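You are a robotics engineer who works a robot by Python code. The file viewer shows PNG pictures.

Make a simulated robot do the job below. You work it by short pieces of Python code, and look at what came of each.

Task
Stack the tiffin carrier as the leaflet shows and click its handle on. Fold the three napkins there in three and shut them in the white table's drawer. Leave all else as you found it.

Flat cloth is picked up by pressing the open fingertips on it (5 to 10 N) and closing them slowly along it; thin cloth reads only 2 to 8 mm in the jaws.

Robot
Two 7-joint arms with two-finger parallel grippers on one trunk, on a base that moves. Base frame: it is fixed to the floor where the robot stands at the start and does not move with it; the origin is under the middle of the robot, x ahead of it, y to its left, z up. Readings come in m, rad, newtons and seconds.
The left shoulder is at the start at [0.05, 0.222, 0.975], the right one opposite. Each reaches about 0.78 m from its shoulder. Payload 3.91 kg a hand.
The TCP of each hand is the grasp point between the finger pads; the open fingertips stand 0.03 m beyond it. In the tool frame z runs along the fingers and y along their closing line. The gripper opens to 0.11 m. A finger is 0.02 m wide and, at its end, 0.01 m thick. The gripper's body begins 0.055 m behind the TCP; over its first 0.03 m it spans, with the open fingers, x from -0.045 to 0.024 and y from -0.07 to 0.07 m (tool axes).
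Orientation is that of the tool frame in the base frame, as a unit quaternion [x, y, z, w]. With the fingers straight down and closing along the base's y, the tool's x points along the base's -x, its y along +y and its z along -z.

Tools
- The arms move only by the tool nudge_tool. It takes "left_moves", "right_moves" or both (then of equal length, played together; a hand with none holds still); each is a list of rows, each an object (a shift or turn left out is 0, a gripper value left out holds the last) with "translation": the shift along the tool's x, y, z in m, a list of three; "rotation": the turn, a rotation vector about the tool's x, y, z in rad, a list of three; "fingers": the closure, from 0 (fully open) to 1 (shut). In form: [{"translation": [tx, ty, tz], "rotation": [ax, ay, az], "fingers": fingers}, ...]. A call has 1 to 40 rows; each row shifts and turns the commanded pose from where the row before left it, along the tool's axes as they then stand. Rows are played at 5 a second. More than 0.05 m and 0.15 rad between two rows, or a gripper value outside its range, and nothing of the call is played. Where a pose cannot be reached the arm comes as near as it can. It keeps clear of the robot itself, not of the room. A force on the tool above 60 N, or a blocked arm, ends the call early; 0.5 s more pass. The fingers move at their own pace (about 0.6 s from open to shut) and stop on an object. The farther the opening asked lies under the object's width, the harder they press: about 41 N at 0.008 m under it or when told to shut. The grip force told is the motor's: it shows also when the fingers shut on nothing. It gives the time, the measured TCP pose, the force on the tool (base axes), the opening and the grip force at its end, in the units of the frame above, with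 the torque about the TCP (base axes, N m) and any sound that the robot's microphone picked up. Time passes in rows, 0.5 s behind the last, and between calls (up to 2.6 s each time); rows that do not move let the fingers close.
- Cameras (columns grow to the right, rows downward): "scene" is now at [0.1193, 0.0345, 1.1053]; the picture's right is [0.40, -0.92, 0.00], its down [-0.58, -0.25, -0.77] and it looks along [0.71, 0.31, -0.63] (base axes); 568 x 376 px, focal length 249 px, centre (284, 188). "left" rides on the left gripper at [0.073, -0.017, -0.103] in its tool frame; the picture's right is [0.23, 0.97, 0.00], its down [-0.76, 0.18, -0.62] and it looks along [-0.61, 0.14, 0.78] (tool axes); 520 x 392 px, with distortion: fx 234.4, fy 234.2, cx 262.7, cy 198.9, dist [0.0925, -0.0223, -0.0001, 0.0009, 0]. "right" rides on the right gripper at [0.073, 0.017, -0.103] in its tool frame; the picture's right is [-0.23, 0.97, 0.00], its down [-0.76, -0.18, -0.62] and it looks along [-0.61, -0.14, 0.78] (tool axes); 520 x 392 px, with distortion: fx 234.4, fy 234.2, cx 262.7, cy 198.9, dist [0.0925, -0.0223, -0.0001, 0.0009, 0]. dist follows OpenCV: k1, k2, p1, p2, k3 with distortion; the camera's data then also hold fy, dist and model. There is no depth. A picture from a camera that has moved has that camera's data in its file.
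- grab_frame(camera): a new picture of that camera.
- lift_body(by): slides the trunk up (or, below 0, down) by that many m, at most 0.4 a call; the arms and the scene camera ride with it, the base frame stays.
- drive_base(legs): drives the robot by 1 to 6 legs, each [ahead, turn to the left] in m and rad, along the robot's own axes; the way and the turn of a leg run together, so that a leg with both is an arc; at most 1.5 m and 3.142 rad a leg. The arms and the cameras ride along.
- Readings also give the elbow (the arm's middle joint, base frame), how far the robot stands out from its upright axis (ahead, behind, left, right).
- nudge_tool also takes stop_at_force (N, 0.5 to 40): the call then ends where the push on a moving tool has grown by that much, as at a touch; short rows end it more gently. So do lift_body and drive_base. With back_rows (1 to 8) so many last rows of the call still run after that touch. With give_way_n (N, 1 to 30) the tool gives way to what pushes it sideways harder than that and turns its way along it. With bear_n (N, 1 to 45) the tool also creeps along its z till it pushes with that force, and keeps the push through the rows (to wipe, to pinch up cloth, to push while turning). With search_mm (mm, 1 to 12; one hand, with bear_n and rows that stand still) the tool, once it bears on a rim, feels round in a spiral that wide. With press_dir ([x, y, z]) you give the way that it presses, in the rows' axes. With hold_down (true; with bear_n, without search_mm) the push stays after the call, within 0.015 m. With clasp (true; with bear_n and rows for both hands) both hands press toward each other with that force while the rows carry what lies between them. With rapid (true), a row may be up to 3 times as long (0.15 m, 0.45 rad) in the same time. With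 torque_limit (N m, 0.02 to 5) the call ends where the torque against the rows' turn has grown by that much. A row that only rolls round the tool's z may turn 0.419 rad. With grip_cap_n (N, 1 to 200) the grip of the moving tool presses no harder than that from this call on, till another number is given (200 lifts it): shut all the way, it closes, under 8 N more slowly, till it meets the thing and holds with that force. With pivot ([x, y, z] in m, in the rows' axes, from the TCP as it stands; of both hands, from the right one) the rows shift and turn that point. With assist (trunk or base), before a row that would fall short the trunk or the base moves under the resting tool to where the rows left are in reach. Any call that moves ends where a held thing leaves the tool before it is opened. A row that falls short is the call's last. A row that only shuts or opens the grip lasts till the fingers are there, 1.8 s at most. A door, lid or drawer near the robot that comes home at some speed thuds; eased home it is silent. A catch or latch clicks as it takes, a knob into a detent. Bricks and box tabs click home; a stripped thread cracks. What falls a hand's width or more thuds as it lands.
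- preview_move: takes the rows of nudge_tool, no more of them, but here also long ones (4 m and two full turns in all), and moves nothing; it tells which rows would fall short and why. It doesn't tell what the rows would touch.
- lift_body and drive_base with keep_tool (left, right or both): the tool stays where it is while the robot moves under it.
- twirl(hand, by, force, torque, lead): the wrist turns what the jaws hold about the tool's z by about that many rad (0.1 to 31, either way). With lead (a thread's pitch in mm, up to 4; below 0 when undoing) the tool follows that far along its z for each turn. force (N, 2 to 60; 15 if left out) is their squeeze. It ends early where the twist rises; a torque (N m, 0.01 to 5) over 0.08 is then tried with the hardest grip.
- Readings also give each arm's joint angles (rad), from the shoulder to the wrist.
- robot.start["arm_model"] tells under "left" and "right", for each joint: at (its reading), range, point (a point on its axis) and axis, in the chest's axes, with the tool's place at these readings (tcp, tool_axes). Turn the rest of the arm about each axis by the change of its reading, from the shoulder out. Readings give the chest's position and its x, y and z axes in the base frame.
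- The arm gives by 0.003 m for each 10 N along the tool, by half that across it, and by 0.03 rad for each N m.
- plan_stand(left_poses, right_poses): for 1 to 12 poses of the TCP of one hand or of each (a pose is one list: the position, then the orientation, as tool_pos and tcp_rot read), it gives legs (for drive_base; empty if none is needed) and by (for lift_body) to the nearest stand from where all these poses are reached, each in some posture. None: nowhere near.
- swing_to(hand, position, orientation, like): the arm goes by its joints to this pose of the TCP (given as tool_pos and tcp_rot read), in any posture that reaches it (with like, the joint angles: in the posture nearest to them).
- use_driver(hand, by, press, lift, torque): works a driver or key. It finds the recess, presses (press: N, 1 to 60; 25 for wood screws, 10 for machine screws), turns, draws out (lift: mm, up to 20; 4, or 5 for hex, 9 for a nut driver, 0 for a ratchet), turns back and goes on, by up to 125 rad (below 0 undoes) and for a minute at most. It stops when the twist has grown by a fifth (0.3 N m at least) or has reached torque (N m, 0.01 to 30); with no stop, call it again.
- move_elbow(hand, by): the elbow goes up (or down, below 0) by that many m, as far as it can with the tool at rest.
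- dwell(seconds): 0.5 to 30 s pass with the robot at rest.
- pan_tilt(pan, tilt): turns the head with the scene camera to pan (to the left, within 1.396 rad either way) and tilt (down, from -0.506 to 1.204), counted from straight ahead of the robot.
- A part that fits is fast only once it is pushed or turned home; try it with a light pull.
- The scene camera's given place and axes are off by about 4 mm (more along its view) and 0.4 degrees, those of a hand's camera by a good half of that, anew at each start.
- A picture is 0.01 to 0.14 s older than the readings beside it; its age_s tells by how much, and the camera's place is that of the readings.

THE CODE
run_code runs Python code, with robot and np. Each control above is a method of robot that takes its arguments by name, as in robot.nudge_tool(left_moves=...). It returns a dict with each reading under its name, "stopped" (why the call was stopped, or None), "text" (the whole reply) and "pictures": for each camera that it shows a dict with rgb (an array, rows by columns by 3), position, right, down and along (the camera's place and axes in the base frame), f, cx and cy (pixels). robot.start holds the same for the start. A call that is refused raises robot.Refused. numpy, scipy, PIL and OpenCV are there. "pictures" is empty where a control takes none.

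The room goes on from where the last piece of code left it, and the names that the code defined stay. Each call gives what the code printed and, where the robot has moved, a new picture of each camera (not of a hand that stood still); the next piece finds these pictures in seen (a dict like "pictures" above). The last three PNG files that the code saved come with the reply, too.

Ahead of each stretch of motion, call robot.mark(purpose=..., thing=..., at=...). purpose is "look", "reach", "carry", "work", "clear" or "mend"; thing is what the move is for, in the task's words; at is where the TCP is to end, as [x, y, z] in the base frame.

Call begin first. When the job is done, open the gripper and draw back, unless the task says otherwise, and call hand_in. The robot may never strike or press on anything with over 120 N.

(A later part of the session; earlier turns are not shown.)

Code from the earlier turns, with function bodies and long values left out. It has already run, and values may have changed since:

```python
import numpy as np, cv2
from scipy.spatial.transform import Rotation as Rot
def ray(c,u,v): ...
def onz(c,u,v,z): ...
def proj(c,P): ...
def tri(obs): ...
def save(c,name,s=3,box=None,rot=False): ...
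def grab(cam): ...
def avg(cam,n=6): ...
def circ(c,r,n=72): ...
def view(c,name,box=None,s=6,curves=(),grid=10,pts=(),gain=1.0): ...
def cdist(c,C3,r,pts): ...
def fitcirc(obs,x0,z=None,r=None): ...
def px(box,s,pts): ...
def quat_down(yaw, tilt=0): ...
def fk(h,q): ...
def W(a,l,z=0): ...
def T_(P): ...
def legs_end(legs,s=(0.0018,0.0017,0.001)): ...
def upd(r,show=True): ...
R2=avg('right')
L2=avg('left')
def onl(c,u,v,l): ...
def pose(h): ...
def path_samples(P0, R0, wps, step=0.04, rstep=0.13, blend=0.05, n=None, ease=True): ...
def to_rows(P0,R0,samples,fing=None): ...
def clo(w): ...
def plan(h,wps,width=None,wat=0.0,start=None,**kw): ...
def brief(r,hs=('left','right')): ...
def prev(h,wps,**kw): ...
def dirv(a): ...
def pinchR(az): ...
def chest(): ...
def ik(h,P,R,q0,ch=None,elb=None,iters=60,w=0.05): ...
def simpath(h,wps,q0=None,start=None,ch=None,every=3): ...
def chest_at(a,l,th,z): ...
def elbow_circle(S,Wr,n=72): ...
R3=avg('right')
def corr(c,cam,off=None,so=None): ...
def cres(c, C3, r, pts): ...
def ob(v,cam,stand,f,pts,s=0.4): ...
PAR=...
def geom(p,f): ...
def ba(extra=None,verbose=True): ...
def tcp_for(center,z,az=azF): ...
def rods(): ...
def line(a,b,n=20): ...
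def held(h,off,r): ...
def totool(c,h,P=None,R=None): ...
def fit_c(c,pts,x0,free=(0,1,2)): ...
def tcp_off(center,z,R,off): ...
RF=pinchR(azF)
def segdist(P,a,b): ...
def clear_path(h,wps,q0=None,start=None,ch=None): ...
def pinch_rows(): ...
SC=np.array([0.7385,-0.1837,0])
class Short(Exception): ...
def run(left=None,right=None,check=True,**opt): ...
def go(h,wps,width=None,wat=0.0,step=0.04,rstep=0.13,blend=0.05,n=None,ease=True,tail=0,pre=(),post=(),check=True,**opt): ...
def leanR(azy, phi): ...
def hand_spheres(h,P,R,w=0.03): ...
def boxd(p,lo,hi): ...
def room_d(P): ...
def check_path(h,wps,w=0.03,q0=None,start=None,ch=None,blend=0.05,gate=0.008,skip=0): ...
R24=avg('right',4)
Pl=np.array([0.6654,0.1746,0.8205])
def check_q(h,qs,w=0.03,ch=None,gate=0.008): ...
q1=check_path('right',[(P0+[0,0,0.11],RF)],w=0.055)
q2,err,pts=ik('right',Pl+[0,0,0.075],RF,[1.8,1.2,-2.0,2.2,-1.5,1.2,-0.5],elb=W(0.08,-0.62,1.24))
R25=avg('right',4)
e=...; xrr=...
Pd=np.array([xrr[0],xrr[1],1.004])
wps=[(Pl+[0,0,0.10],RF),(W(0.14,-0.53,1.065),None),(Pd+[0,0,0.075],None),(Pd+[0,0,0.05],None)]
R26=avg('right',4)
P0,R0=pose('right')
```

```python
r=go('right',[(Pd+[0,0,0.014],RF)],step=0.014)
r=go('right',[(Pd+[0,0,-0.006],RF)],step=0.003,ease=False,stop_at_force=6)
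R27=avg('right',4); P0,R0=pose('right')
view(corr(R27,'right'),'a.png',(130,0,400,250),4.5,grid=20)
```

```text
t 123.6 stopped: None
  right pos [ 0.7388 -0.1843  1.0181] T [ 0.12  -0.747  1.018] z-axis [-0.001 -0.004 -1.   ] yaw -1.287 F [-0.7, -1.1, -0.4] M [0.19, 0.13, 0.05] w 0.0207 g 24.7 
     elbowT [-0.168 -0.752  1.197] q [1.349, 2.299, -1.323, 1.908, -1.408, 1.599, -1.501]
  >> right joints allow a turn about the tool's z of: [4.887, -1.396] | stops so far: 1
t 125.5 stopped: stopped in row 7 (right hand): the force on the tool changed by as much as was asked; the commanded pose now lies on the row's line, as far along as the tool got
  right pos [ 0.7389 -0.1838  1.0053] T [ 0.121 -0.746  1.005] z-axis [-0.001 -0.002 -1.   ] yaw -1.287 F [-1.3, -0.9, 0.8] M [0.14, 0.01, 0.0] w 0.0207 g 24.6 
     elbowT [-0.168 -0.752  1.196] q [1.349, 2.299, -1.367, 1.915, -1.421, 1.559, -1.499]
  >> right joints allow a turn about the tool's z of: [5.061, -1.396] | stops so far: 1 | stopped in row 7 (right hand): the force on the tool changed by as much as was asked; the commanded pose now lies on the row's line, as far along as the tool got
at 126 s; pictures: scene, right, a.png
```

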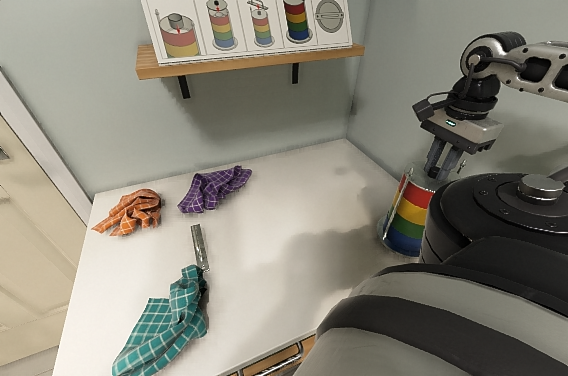

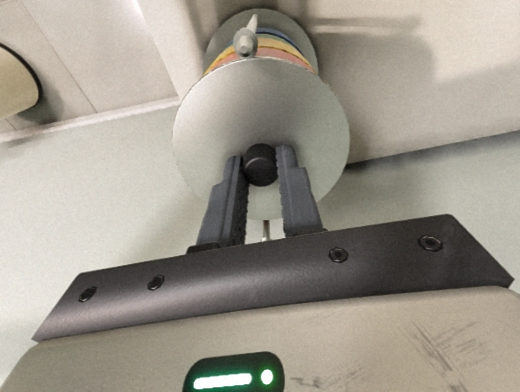

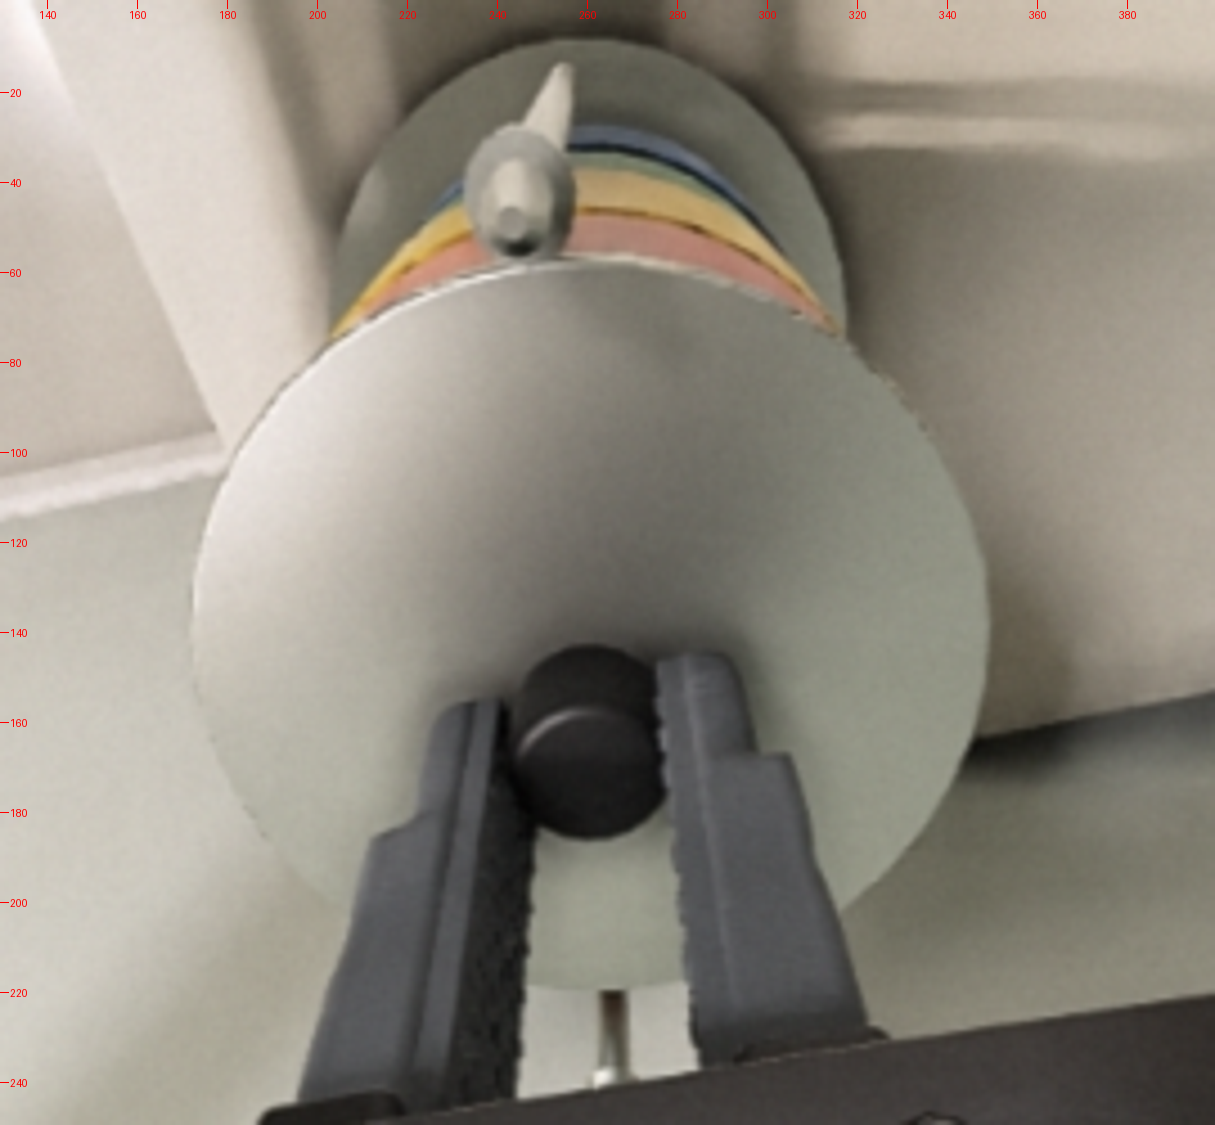

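```python
robot.mark(purpose="clear",thing="lid",at=(P0+[0,0,0.07]).round(3).tolist())
r=go('right',[(P0+[0,0,0.065],RF)],pre=[{'fingers':clo(0.04)},{}],step=0.033)
R28=avg('right',6)
view(corr(R28,'right'),'a.png',(180,0,340,230),6,grid=10,curves=[line(*x) for x in rods()])
view(R3,'b.png',(190,90,260,200),9)
view(R2,'c.png',(270,100,330,200),10)
```

```text
t 126.9 stopped: None
  right pos [ 0.7385 -0.1843  1.0703] T [ 0.12  -0.747  1.07 ] z-axis [ 0.003  0.008 -1.   ] yaw -1.277 F [-0.4, -0.8, -1.2] M [-0.01, 0.19, -0.24] w 0.0398 g 0.0 
     elbowT [-0.165 -0.75   1.21 ] q [1.297, 2.295, -1.14, 1.855, -1.326, 1.726, -1.52]
  >> right joints allow a turn about the tool's z of: [4.712, -1.396] | stops so far: 1
at 127 s; pictures: scene, right, a.png, b.png, c.png
```

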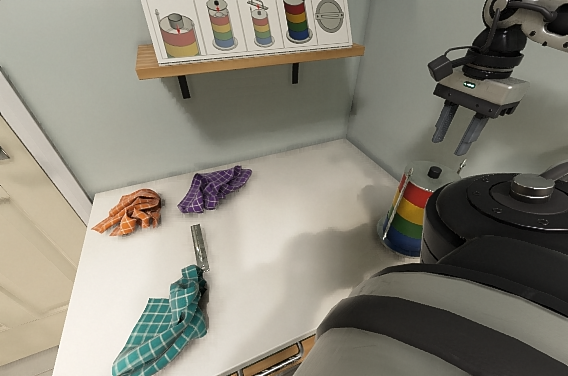

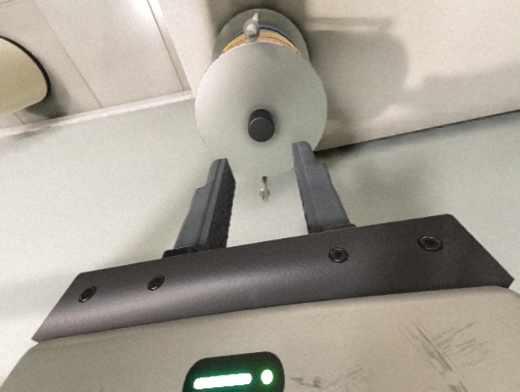

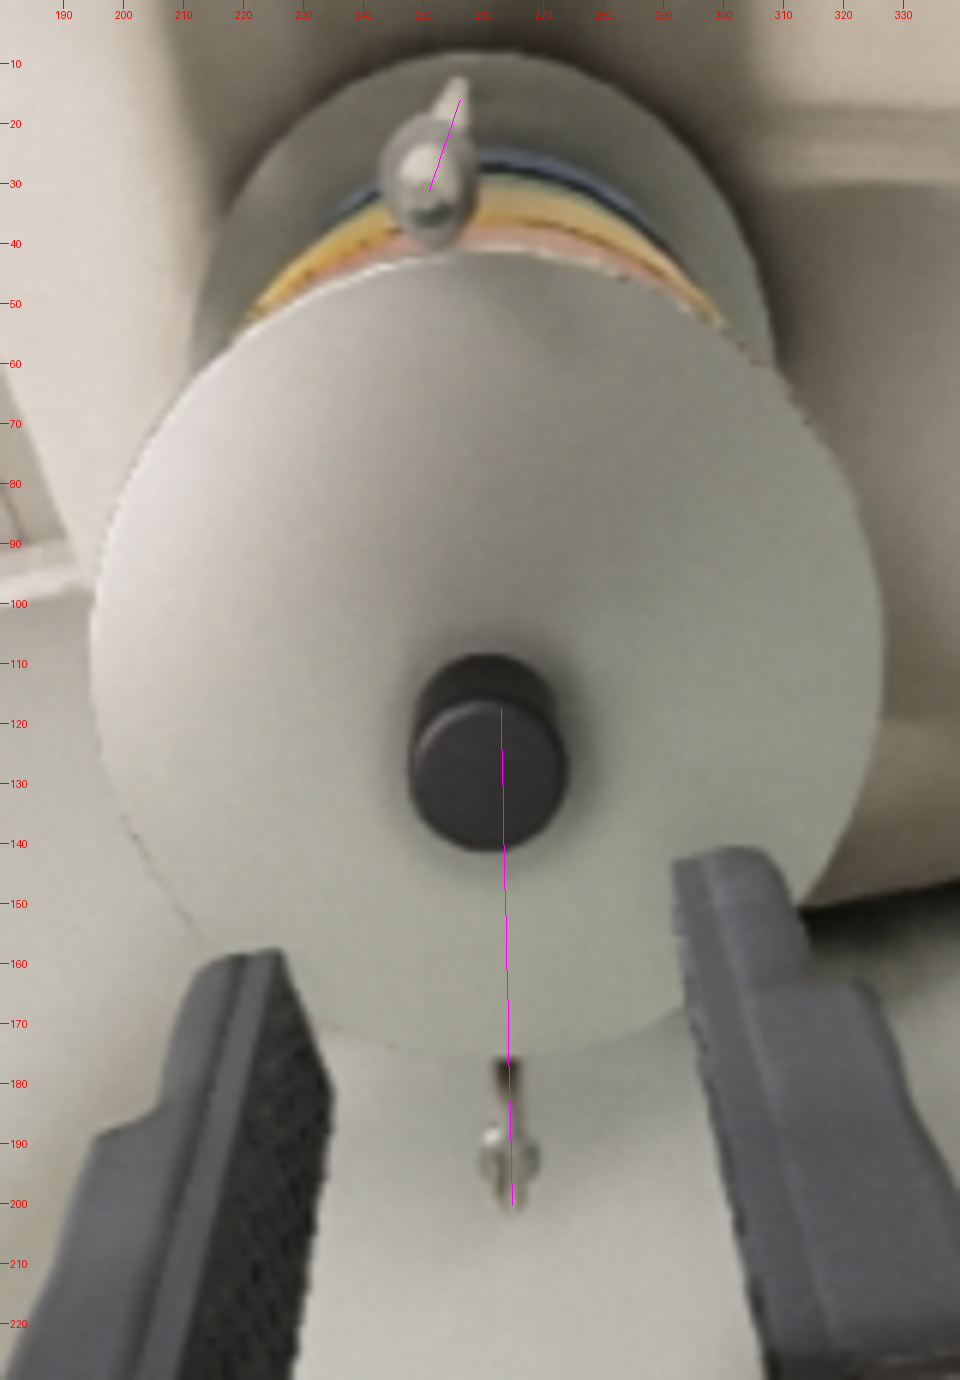

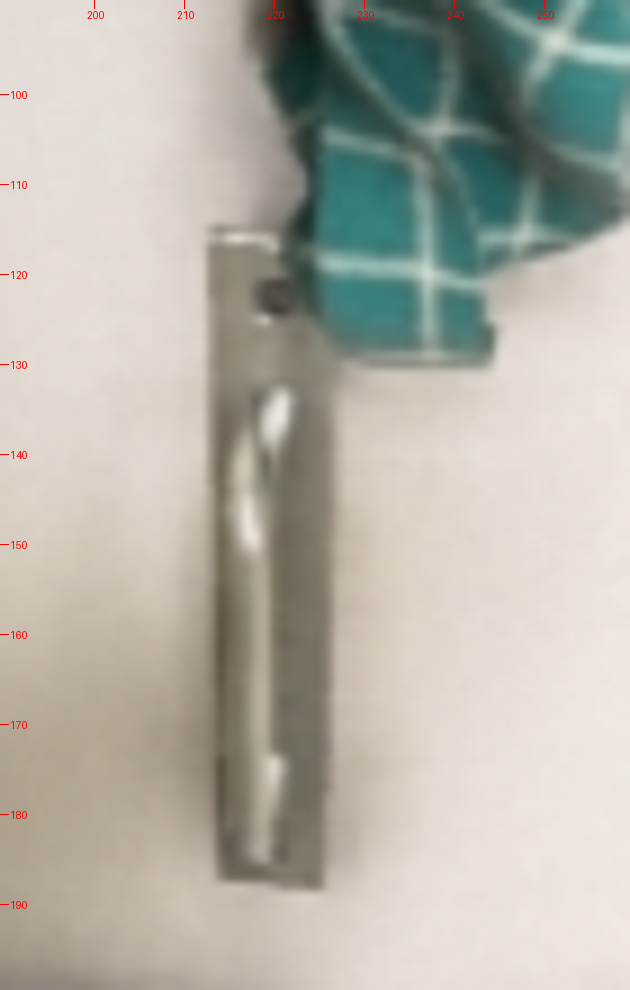

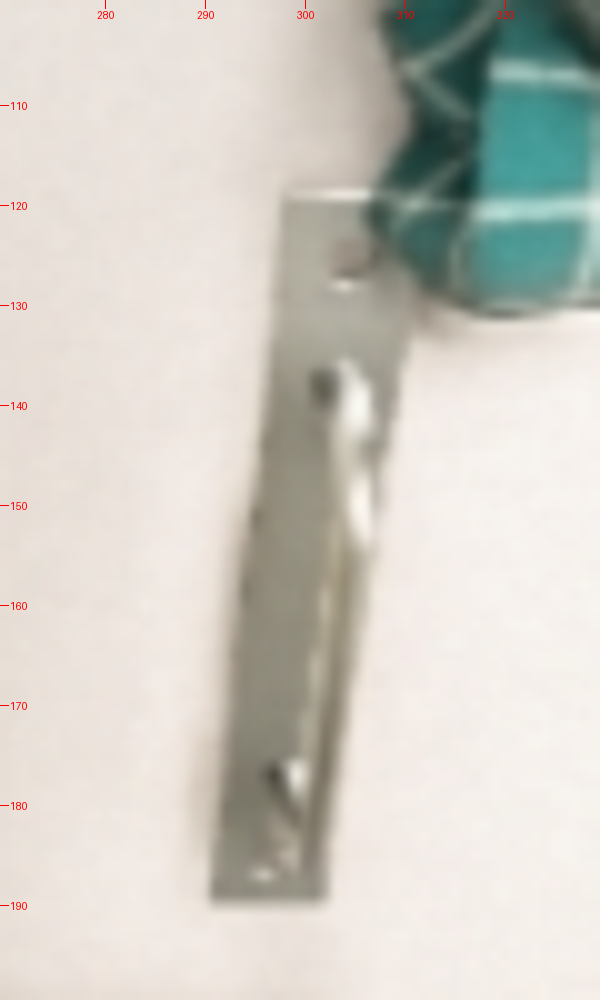

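```python
c3=corr(R3,'right');c2=corr(R2,'right',so=PAR['st1']);cL2=corr(L2,'left',so=PAR['st1'])
p3=px((190,90),9,[(208,230),(217,880),(325,888),(277,297)]); p2=px((270,100),10,[(283,190),(208,905),(330,905),(348,260)])
for z in (0.781,0.784):
    print(z,[onz(c3,*p,z).round(4)[:2] for p in p3]); print(z,[onz(c2,*p,z).round(4)[:2] for p in p2])
pL=px((0,0),8,[(265,1220),(400,1262),(327,1205),(140,870),(205,1185)])
print([onz(cL2,*p,0.783).round(4)[:2] for p in pL[:3]])
print('far corner',tri([(c3,*p3[2]),(c2,*p2[2]),(cL2,*pL[1])]))
hn=(onz(c3,*p3[3],0.783)+onz(c2,*p2[3],0.783))/2; fe=(onz(c3,*p3[1],0.783)+onz(c3,*p3[2],0.783)+onz(c2,*p2[1],0.783)+onz(c2,*p2[2],0.783))/4
d=(fe-hn)/np.linalg.norm(fe-hn); hc=hn+d*0.0626; print(hn,fe,np.linalg.norm(fe-hn),np.arctan2(d[1],d[0]),hc)
# bow height: left camera ray through the bar meets the handle's vertical plane
nrm=np.cross(d,[0,0,1])
for p in px((0,0),8,[(152,900),(168,1030),(182,1140)]):
    o,dd=ray(cL2,*p); P=o+dd*((hc-o)@nrm)/(dd@nrm); print(P.round(4),round((P-hc)@d,4))
ob(R28,'right',2,'tipL',px((180,0),6,[(431,197)]),0.6); ob(R28,'right',2,'tipR',px((180,0),6,[(512,1205)]),0.6)
ob(R27,'right',2,'tipL',px((130,0),4.5,[(513,220)]),0.6); ob(R26,'right',2,'tipL',px((130,0),4.5,[(546,170)]),0.6)
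ba(verbose=False)
for k in ('frame','rod','right'): print(k,np.round(PAR[k],4))
print([geom(PAR,'tip'+s)[0] for s in 'LR'])
```

```text
0.781 [array([0.6971, 0.3014]), array([0.8399, 0.3409]), array([0.8326, 0.3643]), array([0.7041, 0.3164])]
0.781 [array([0.6968, 0.2995]), array([0.8399, 0.34  ]), array([0.8329, 0.3643]), array([0.7048, 0.3146])]
0.784 [array([0.6959, 0.3016]), array([0.8376, 0.3407]), array([0.8304, 0.364 ]), array([0.7028, 0.3165])]
0.784 [array([0.6958, 0.2987]), array([0.8379, 0.3389]), array([0.8309, 0.3631]), array([0.7038, 0.3137])]
[array([0.8411, 0.3385]), array([0.8329, 0.3628]), array([0.8274, 0.3473])]
far corner (array([0.83073354, 0.3634628 , 0.78430054]), [array([-0.3,  0.1]), array([0.2, 0. ]), array([ 0.2, -0.2])])
[0.70370698 0.31522382 0.783     ] [0.83489735 0.35191174 0.783     ] 0.1362237727834406 0.27268785291417574 [0.76399394 0.33208332 0.783     ]
[0.7349 0.3239 0.8234] -0.0302
[0.7622 0.3316 0.8235] -0.0018
[0.7875 0.3386 0.8234] 0.0244
rms 1.1269829885499612
frame [ 0.7375 -0.1835  0.7874  0.0698]
rod [0.125  0.1326 1.002 ]
right [ 0.0011 -0.0018  0.0006 -0.0021  0.0011  0.0044]
[array([ 0.72928312, -0.12158322,  1.00198111]), array([ 0.74580615, -0.24545305,  1.00198111])]
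at 127 s; pictures: none, as the robot has not moved
```

```python
RH=quat_down(0.273); Ph=np.array([0.764,0.332,0.816])
wps=[(W(0.16,-0.55,1.06),quat_down(-0.75)),(W(0.25,-0.30,1.02),quat_down(0.1)),(Ph+[0,0,0.07],RH)]
check_path('right',wps+[(Ph,None)],w=0.04,gate=0.012)
robot.mark(purpose="reach",thing="handle",at=Ph.round(3).tolist())
r=go('right',wps,width=0.034,wat=0.5)
R29=avg('right',6)
def strip(c,ang,z,L=0.0725,Wd=0.0125):
    d=dirv(ang);n=dirv(ang+np.pi/2);c=np.array([c[0],c[1],z])
    k=[c+d*L+n*Wd,c+d*L-n*Wd,c-d*L-n*Wd,c-d*L+n*Wd,c+d*L+n*Wd]
    return [np.concatenate([line(k[i],k[i+1],10) for i in range(4)]),circ(c+d*0.0625,0.004),circ(c-d*0.0625,0.004)]
view(corr(R29,'right'),'a.png',(180,0,340,230),6,grid=10,curves=strip(Ph,0.273,0.784))
```

```text
{'wall': (0.089, 'elbow', 7), 'shelf': (0.075, 'hand', 29), 'rail': (0.031, 'elbow', 7), 'rods': (0.033, 'hand', 3), 'rail_any': (0.015, 'elbow', 5)} n 36 ikerr 0.0 q [ 1.03  0.65 -1.22  1.44 -1.99  1.52 -1.97] elbow [ 0.154 -0.514  1.029]
t 130.8 stopped: None
  right pos [0.7644 0.3317 0.8827] T [ 0.28  -0.256  0.883] z-axis [-0.001 -0.006 -1.   ] yaw 0.271 F [0.3, -0.4, 0.7] M [0.03, 0.15, -0.04] w 0.0335 g 0.1 
     elbowT [ 0.172 -0.521  1.081] q [1.25, 0.707, -1.358, 1.52, -1.812, 1.566, -1.899]
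  >> right joints allow a turn about the tool's z of: [5.061, -1.047] | stops so far: 1
at 131 s; pictures: scene, right, a.png
```

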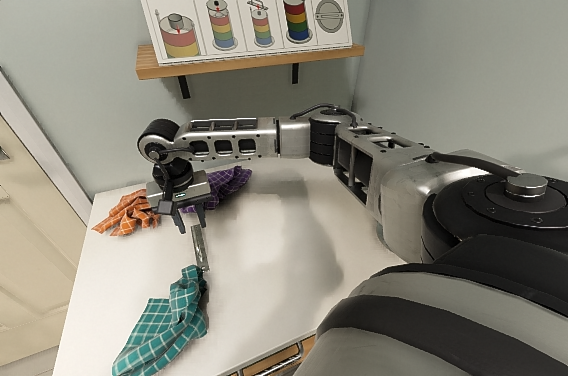

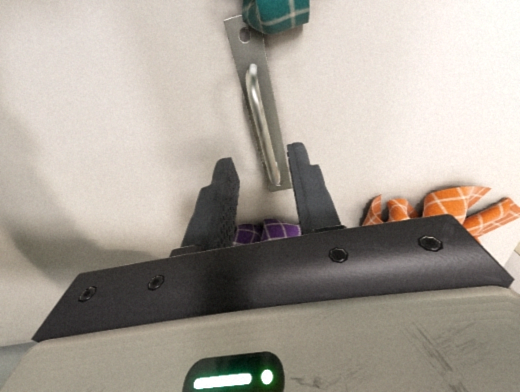

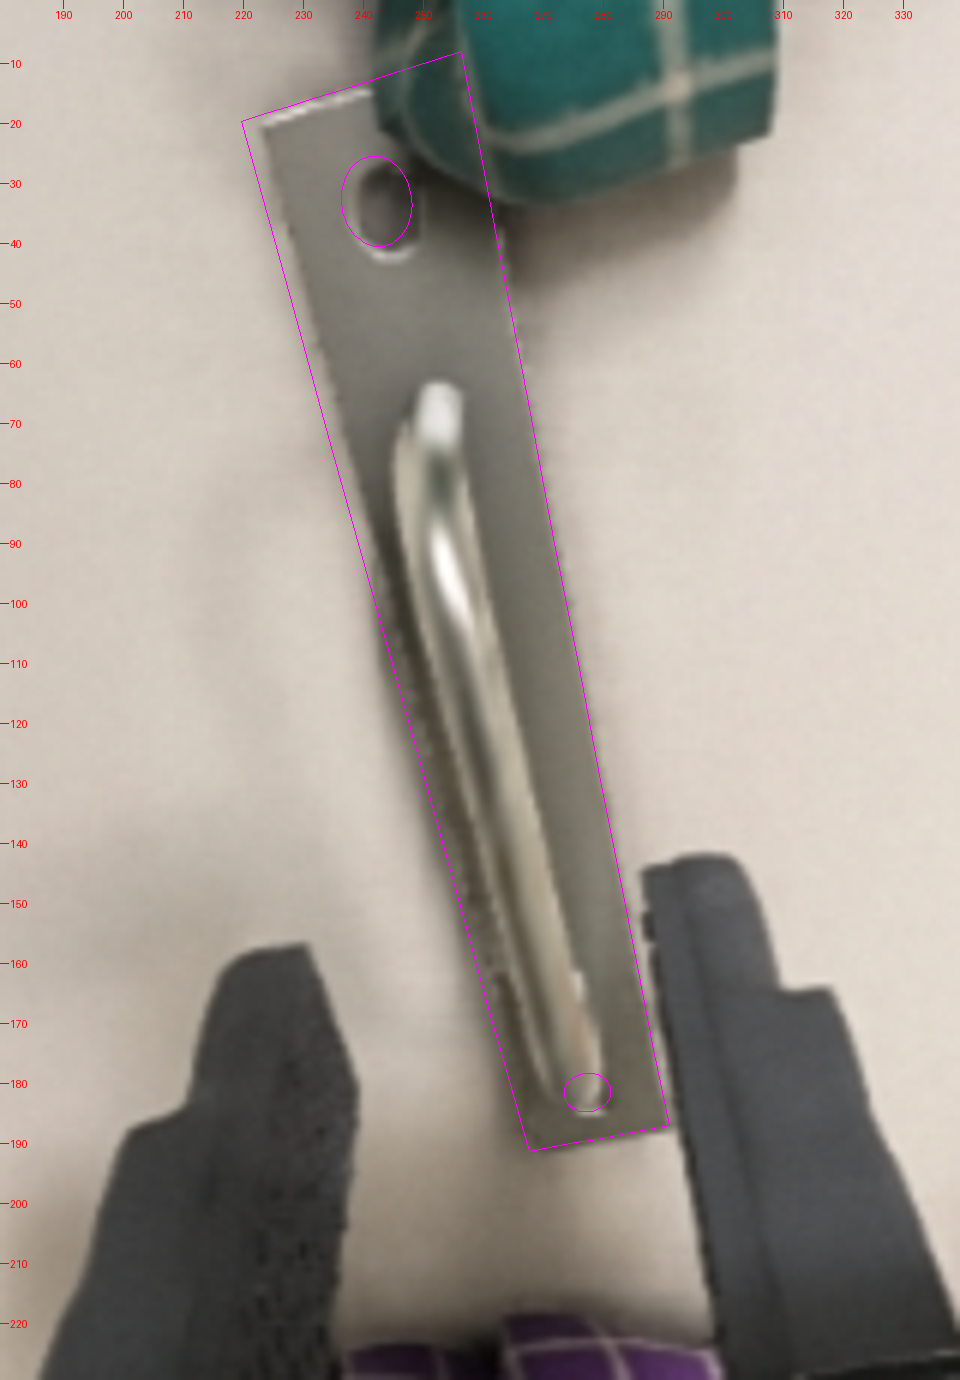

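```python
Ph=np.array([0.764,0.332,0.816])+0.0009*dirv(0.27+np.pi/2)+0.0005*dirv(0.27); RH=quat_down(0.268)
r=go('right',[(Ph+[0,0,0.008],RH)],width=0.018,step=0.025)
r=go('right',[(Ph+[0,0,-0.008],RH)],step=0.003,ease=False,stop_at_force=5)
r=run(right=[{'fingers':0.92},{'fingers':1.0},{}],grip_cap_n=200)
R30=avg('right',6)
view(corr(R30,'right'),'a.png',(180,0,340,250),5.5,grid=10,curves=strip(Ph,0.268,0.784))
```

```text
t 132.0 stopped: None
  right pos [0.7642 0.3327 0.8245] T [ 0.28  -0.255  0.824] z-axis [ 0.  0. -1.] yaw 0.271 F [-1.9, -1.1, 0.1] M [0.2, -0.15, 0.04] w 0.0195 g 0.2 
     elbowT [ 0.165 -0.516  1.057] q [1.157, 0.677, -1.398, 1.449, -1.878, 1.442, -1.925]
  >> right joints allow a turn about the tool's z of: [5.411, -1.047] | stops so far: 1
t 133.8 stopped: stopped in row 6 (right hand): the force on the tool changed by as much as was asked; the commanded pose now lies on the row's line, as far along as the tool got
  right pos [0.7642 0.3324 0.8141] T [ 0.28  -0.255  0.814] z-axis [ 0.  0. -1.] yaw 0.271 F [-0.4, -1.3, 1.0] M [0.15, 0.0, 0.07] w 0.0195 g 0.8 
     elbowT [ 0.164 -0.515  1.053] q [1.141, 0.67, -1.405, 1.431, -1.888, 1.421, -1.93]
  >> right joints allow a turn about the tool's z of: [5.411, -1.047] | stops so far: 1 | stopped in row 6 (right hand): the force on the tool changed by as much as was asked; the commanded pose now lies on the row's line, as far along as the tool got
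t 134.7 stopped: None
  right pos [0.7642 0.3325 0.814 ] T [ 0.28  -0.255  0.814] z-axis [ 0.  0. -1.] yaw 0.271 F [-0.7, -0.6, 1.6] M [0.14, -0.04, 0.01] w 0.0066 g 41.2 
     elbowT [ 0.164 -0.515  1.053] q [1.141, 0.67, -1.405, 1.431, -1.888, 1.421, -1.93]
  >> right joints allow a turn about the tool's z of: [5.411, -1.047] | stops so far: 1
at 135 s; pictures: scene, right, a.png
```

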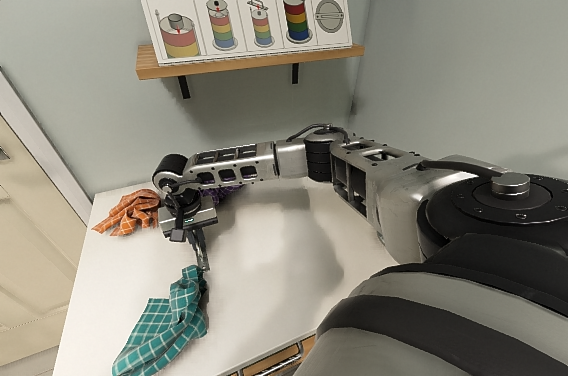

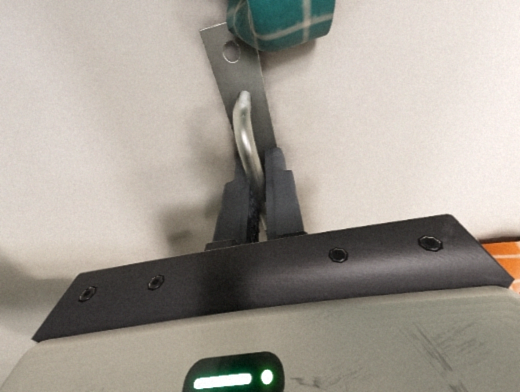

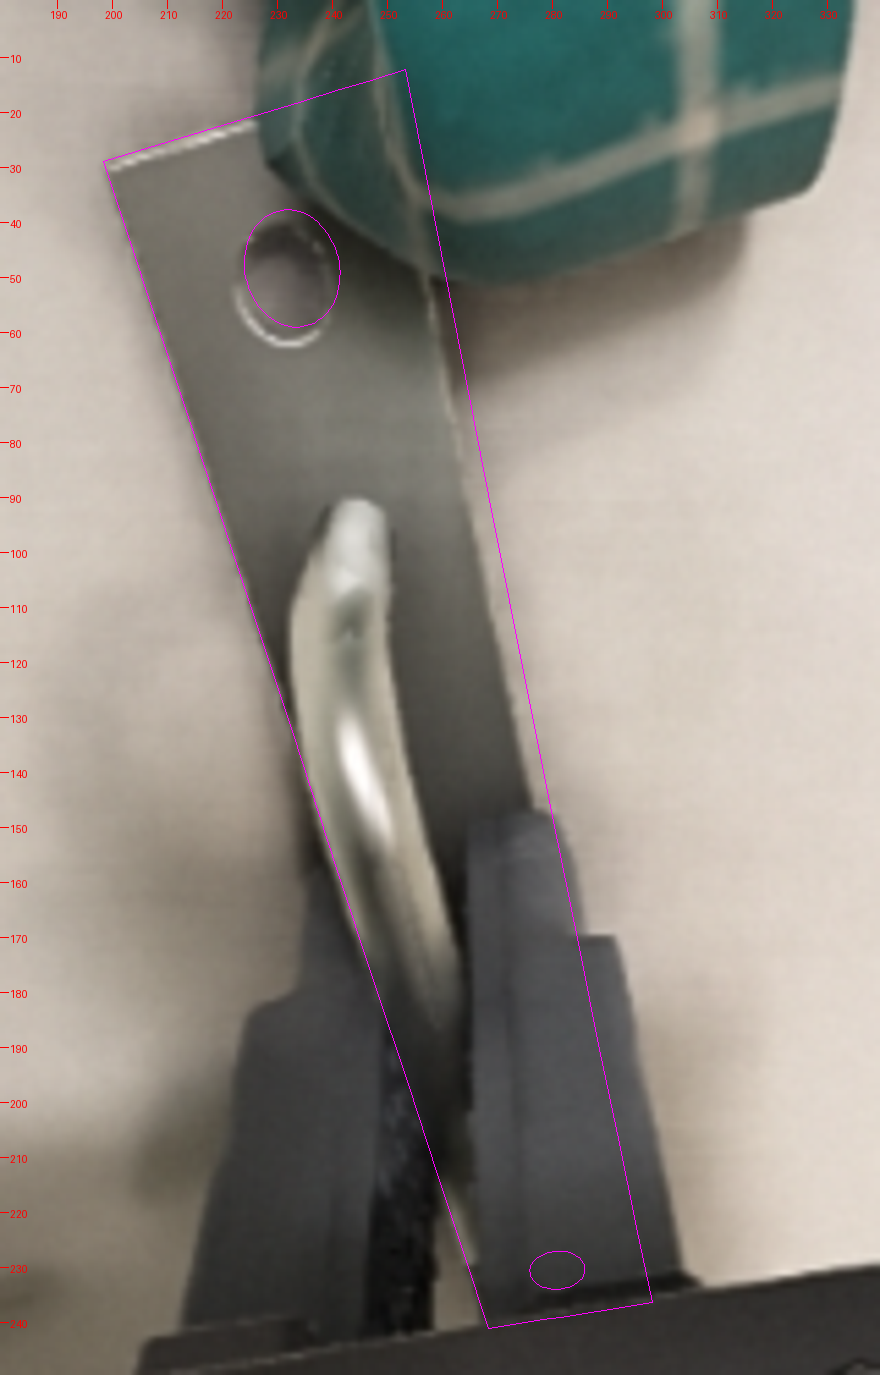

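```python
tL,tR=[geom(PAR,'tip'+s)[0] for s in 'LR']; mid=(tL+tR)/2; angF=np.arctan2(*(tL-tR)[[1,0]])-np.pi/2
RK=pinchR(angF); P0,R0=pose('right')
Pk=np.array([mid[0],mid[1],1.046])+0.0004*dirv(angF+np.pi/2)
wps=[(P0+0.018*dirv(0.27)+[0,0,0.012],RH),(P0+0.012*dirv(0.27)+[0,0,0.08],RH),(W(0.25,-0.30,1.02),quat_down(0.1)),(W(0.16,-0.53,1.075),quat_down(-0.8)),(Pk+[0,0,0.03],RK),(Pk,RK)]
check_path('right',wps,w=0.01,blend=0.025)
robot.mark(purpose="carry",thing="handle",at=(Pk-[0,0,0.02]).round(3).tolist())
r=go('right',wps,blend=0.025,step=0.036)
R31=avg('right',6); H14=avg('scene',4)
P0,R0=pose('right')
view(corr(R31,'right'),'a.png',(180,0,340,150),8,grid=10,curves=strip(mid,angF+np.pi/2,P0[2]-0.03)+[line(*x) for x in rods()])
view(corr(H14,'scene'),'b.png',(380,90,500,230),7)
```

```text
{'wall': (0.085, 'elbow', 31), 'shelf': (0.064, 'hand', 5), 'rail': (0.025, 'elbow', 31), 'rods': (0.038, 'hand', 32), 'rail_any': (0.015, 'elbow', 29)} n 38 ikerr 0.0 q [ 1.53  2.26 -1.28  1.89 -1.46  1.81 -1.33] elbow [-0.161 -0.757  1.166]
t 139.5 stopped: None
  right pos [ 0.7358 -0.1837  1.0451] T [ 0.118 -0.746  1.045] z-axis [ 0.003  0.    -1.   ] yaw -1.439 F [-0.8, -1.1, -0.9] M [0.1, -0.11, 0.07] w 0.0066 g 41.1 
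     elbowT [-0.171 -0.748  1.215] q [1.271, 2.321, -1.22, 1.897, -1.337, 1.623, -1.36]
  >> right joints allow a turn about the tool's z of: [4.538, -1.571] | stops so far: 1
at 139 s; pictures: scene, right, a.png, b.png
```

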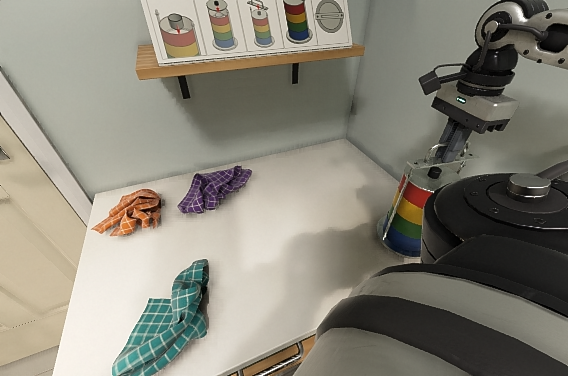

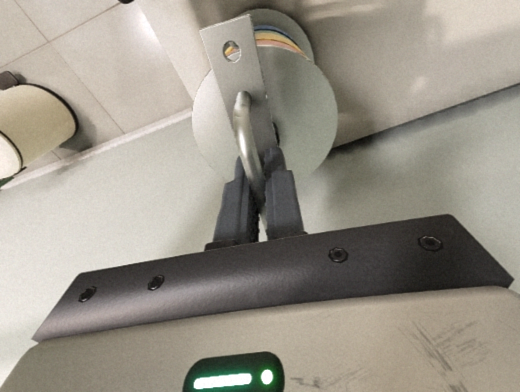

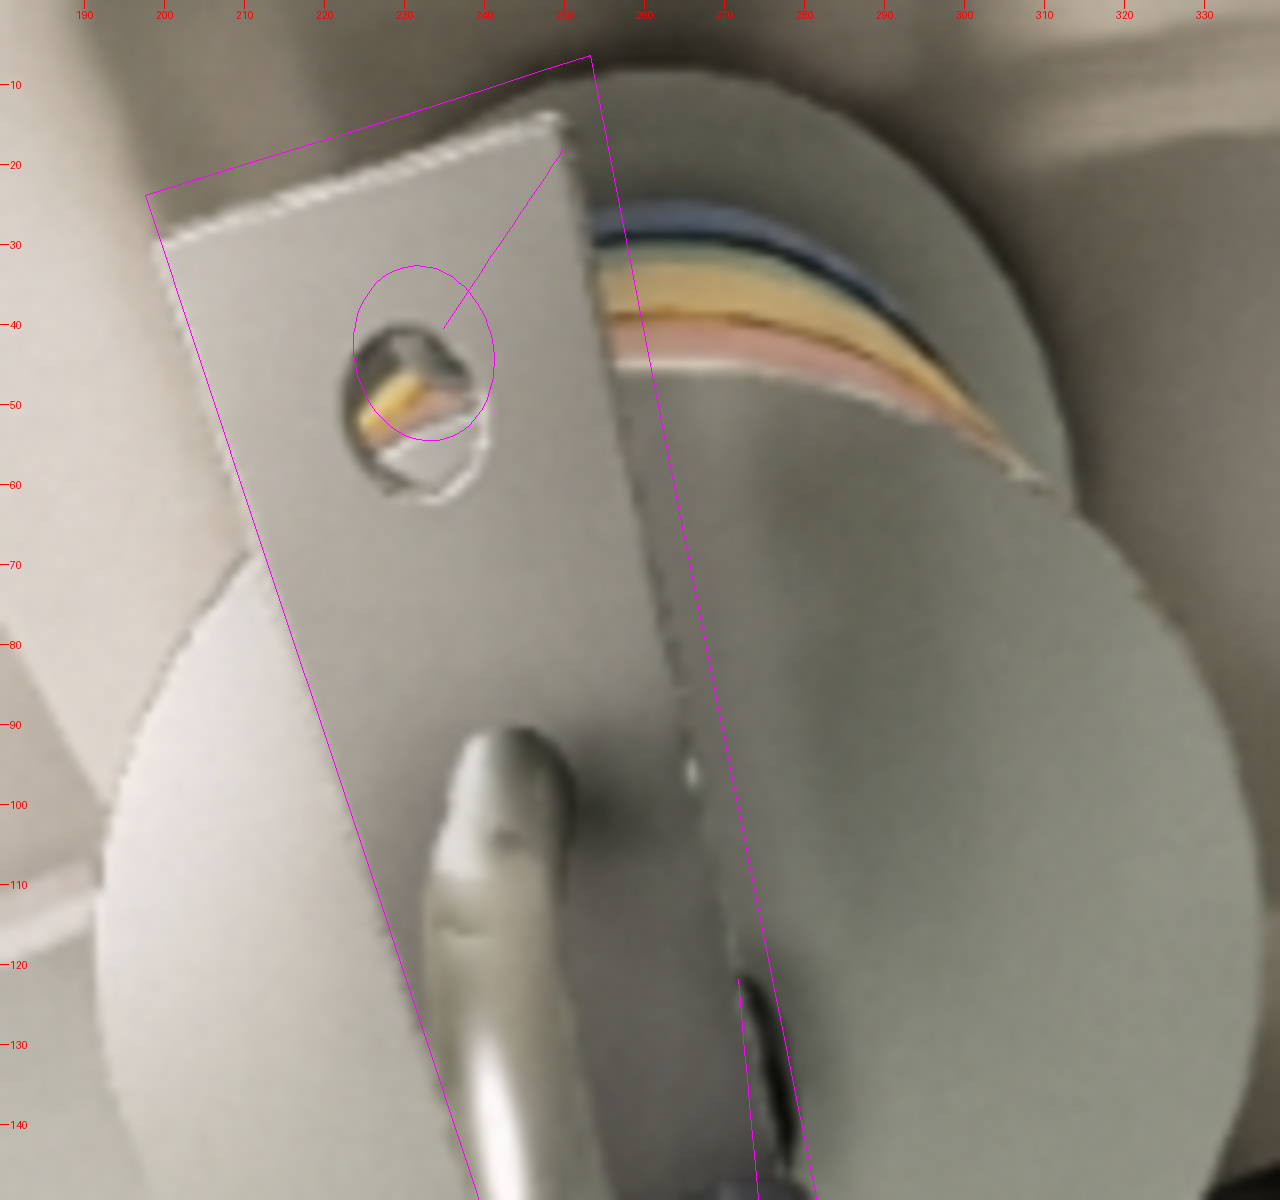

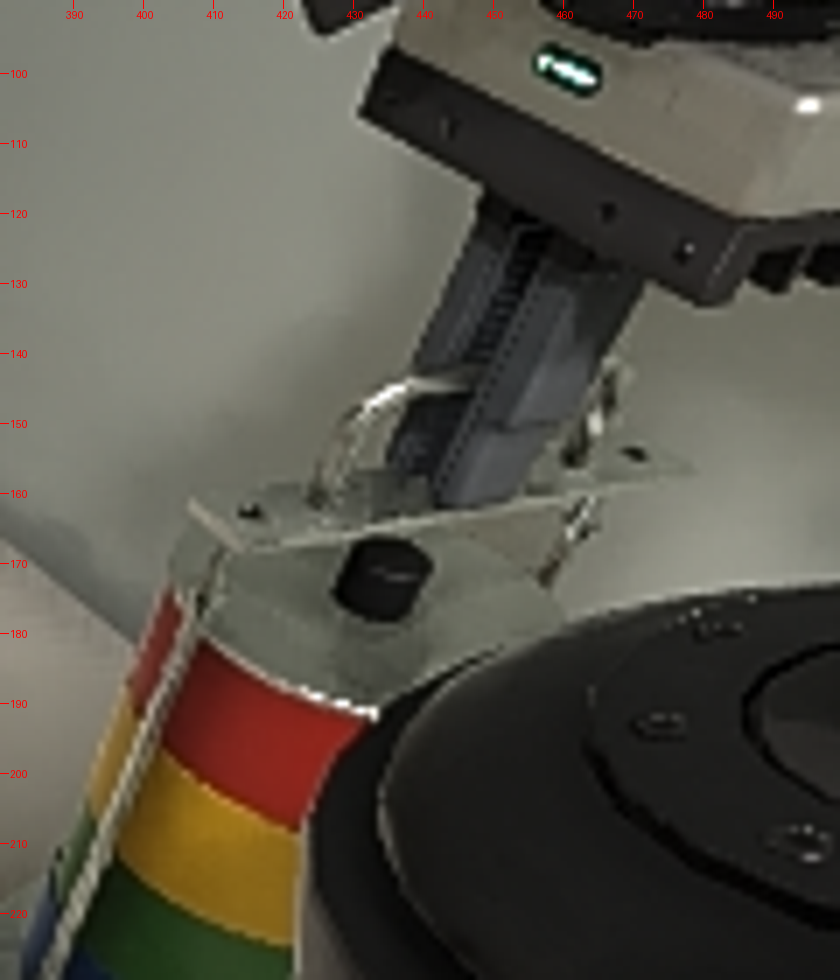

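```python
c31=corr(R31,'right'); P0,R0=pose('right'); T31=totool(c31,'right')
def ontool(T,u,v,z): return onz(T,u,v,z)
b31=(180,0)
hole=onz(T31,*px(b31,8,[(415,414)])[0],0.03); print('hole',hole)
eL=[onz(T31,*p,0.03) for p in px(b31,8,[(155,246),(245,530),(385,920)])]; eR=[onz(T31,*p,0.03) for p in px(b31,8,[(560,113),(615,360),(695,750),(735,960)])]
print(np.round(eL,4),np.round(eR,4))
fitl=lambda e:np.polyfit(np.array(e)[:,0],np.array(e)[:,1],1)
print(fitl(eL),fitl(eR))
# the pin as seen: collar edge through the hole
col=circ([tL[0],tL[1],0.990],0.0055); q=proj(c31,col); print('collar lowest px',q[q[:,1].argmax()],'pin',proj(c31,[tL]))
for nm,v,bx,s,pts in (('R27',R27,(130,0),4.5,[(465,192),(520,124),(576,190),(522,258)]),('R24',R24,(100,0),4,[(483,245),(555,160),(631,245),(560,338)])):
    print(nm,fit_c(corr(v,'right'),px(bx,s,pts),[tL[0],tL[1],0.99,0.0055],(0,1,3)))
```

```text
hole [0.05999007 0.00022625 0.03      ]
[[ 0.0703 -0.0113  0.03  ]
 [ 0.0568 -0.0116  0.03  ]
 [ 0.0332 -0.011   0.03  ]] [[0.0707 0.012  0.03  ]
 [0.0598 0.0122 0.03  ]
 [0.0388 0.0122 0.03  ]
 [0.025  0.0119 0.03  ]]
[-0.01112356 -0.01068567] [0.00171371 0.011963  ]
collar lowest px [237.67303236  50.35464417] pin [[234.90332295  40.50160828]]
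R27 (array([ 0.72944485, -0.1209316 ,  0.99      ,  0.00487488]), array([ 0.3, -0.2,  0.3, -0.2]))
R24 (array([ 0.72935958, -0.1212746 ,  0.99      ,  0.00503584]), array([-0.1,  0.1, -0.1,  0.1]))
at 139 s; pictures: none, as the robot has not moved
```

```python
RK=pinchR(angF-0.002)
Pk=np.array([0.7294,-0.1213,0])-RK.apply([0.060,0.0003,0]); Pk[2]=1.039
r=go('right',[(Pk,RK)],step=0.004,ease=False)
R32=avg('right',4)
r=go('right',[(Pk-[0,0,0.022],RK)],step=0.002,ease=False,stop_at_force=6)
R33=avg('right',6); H15=avg('scene',4)
view(corr(R32,'right'),'c.png',(190,10,280,90),8,grid=10)
view(corr(R33,'right'),'a.png',(190,10,280,90),8,grid=10)
view(corr(H15,'scene'),'b.png',(380,110,500,230),7)
```

```text
t 140.3 stopped: None
  right pos [ 0.7371 -0.1803  1.0393] T [ 0.12  -0.743  1.039] z-axis [ 0.003  0.    -1.   ] yaw -1.439 F [-0.6, -0.6, -0.7] M [-0.03, -0.11, 0.06] w 0.0066 g 41.0 
     elbowT [-0.169 -0.749  1.214] q [1.272, 2.314, -1.236, 1.906, -1.344, 1.607, -1.347]
  >> right joints allow a turn about the tool's z of: [4.712, -1.571] | stops so far: 1
t 142.8 stopped: stopped in row 10 (right hand): the force on the tool changed by as much as was asked; the commanded pose now lies on the row's line, as far along as the tool got
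  right pos [ 0.7367 -0.1805  1.0263] T [ 0.119 -0.743  1.026] z-axis [ 0.003  0.    -1.   ] yaw -1.439 F [0.0, -0.9, -0.1] M [0.01, 0.13, 0.08] w 0.0066 g 41.1 
     elbowT [-0.169 -0.749  1.213] q [1.274, 2.316, -1.279, 1.918, -1.36, 1.567, -1.347]
  >> right joints allow a turn about the tool's z of: [4.712, -1.571] | stops so far: 1 | stopped in row 10 (right hand): the force on the tool changed by as much as was asked; the commanded pose now lies on the row's line, as far along as the tool got
at 143 s; pictures: scene, right, c.png, a.png, b.png
```

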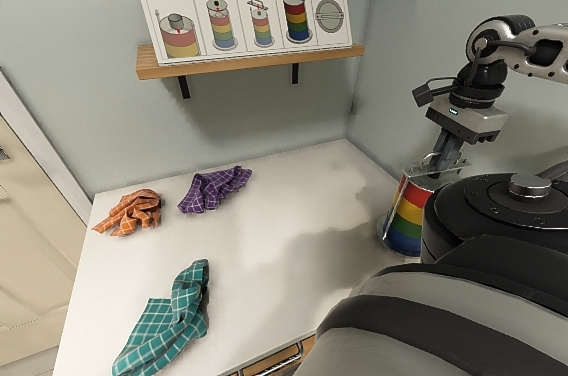

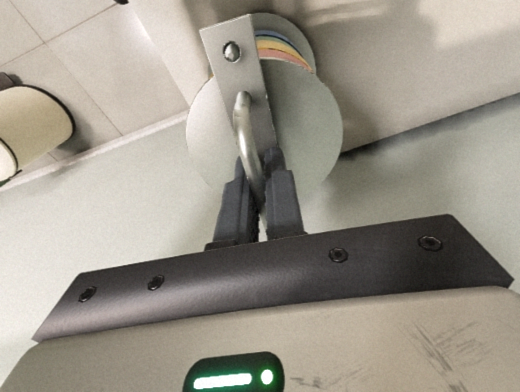

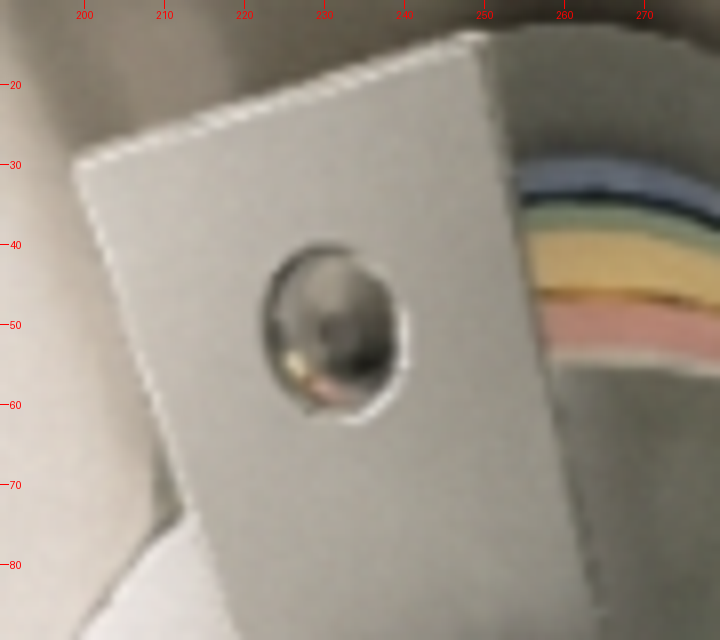

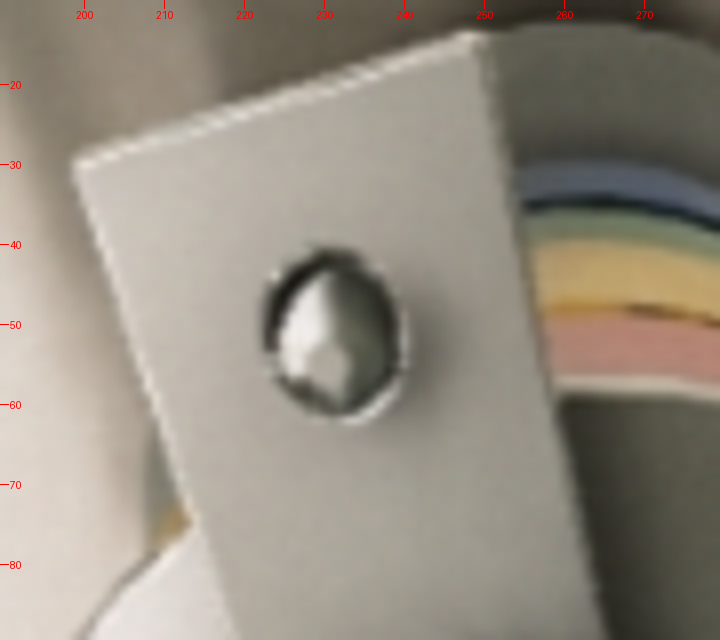

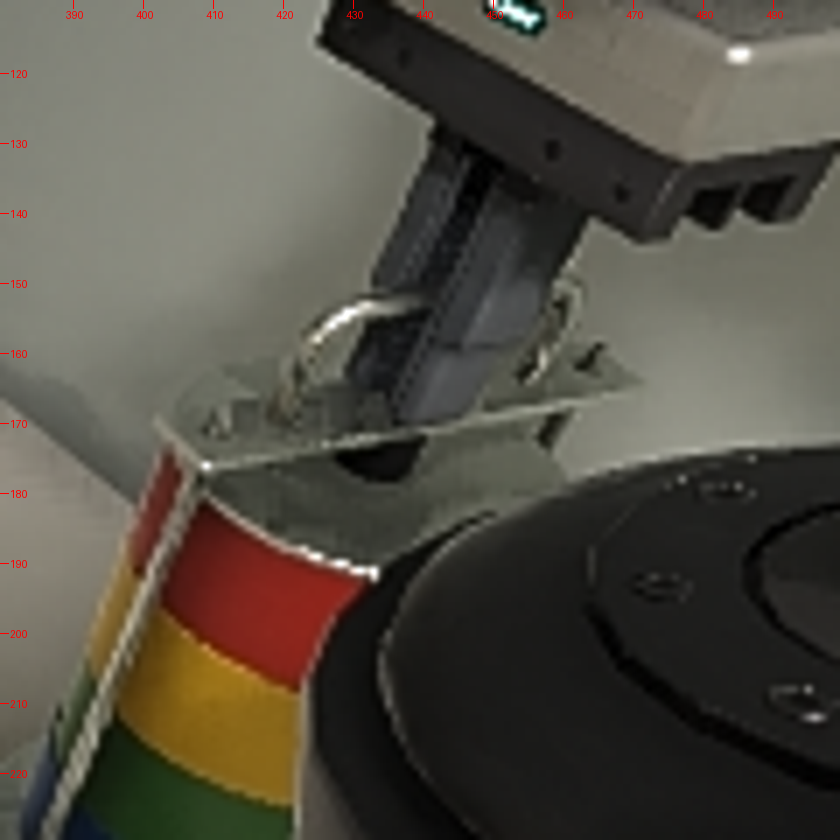

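```python
robot.mark(purpose="work",thing="handle",at=(Pk-[0,0,0.016]).round(3).tolist())
r=run(right=[{'translation':[0,0,0.002]}]*9,stop_at_force=35)
print(r['text'])
R34=avg('right',6); H16=avg('scene',4)
view(corr(R34,'right'),'a.png',(190,10,280,90),8,grid=10)
view(corr(H16,'scene'),'b.png',(380,110,500,230),7)
```

```text
t 145.2 stopped: stopped in row 9 (right hand): the force on the tool changed by as much as was asked; the commanded pose now lies on the row's line, as far along as the tool got
  right pos [ 0.7369 -0.1809  1.0251] T [ 0.119 -0.743  1.025] z-axis [ 0.003  0.    -1.   ] yaw -1.439 F [-2.7, 0.8, 2.5] M [-0.03, 0.1, 0.02] w 0.0066 g 41.0 
     elbowT [-0.169 -0.749  1.214] q [1.265, 2.316, -1.281, 1.915, -1.358, 1.559, -1.349]
  >> right joints allow a turn about the tool's z of: [4.712, -1.571] | heard: snap | stops so far: 1 | stopped in row 9 (right hand): the force on the tool changed by as much as was asked; the commanded pose now lies on the row's line, as far along as the tool got
time_s: 145.2
left_tool_pos: [0.3172, 0.6703, 1.0958]
left_tcp_rot: [-0.357, 0.934, 0.0, 0.001]
left_contact_force: [-1.0, 0.0, 0.0]
left_ft_torque: [-0.16, -0.2, -0.1]
left_width: 0.11
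left_grasp_force: 0.1
left_joint angles: [-0.363, 2.135, 0.497, 1.883, 2.091, -1.478, 0.534]
left_elbow: [0.038, 0.5971, 1.302]
right_tool_pos: [0.7369, -0.1809, 1.0251]
right_tcp_rot: [0.659, 0.752, 0.001, 0.001]
right_contact_force: [-2.7, 0.8, 2.5]
right_ft_torque: [-0.03, 0.1, 0.02]
right_width: 0.0066
right_grasp_force: 41.0
right_joint angles: [1.265, 2.316, -1.281, 1.915, -1.358, 1.559, -1.349]
right_elbow: [0.46, -0.262, 1.214]
right joints allow a turn about the tool's z of: [4.712, -1.571]
trunk travel left (down, up): [-0.395, 0.088]
robot x, y, heading: [0.2535, 0.1686, 0.723]
stands out: [0.43, 0.29, 0.54, 0.63]
chest position: [0.2543, 0.1627, 1.1522]
chest axes: [[0.7489, 0.6627, 0.0002], [-0.6627, 0.7489, -0.0004], [-0.0004, 0.0002, 1.0]]
head pan, tilt: [-0.85, 0.698]
heard: snap
stops so far: 1
stopped in row 9 (right hand): the force on the tool changed by as much as was asked; the commanded pose now lies on the row's line, as far along as the tool got
at 145 s; pictures: scene, a.png, b.png
```

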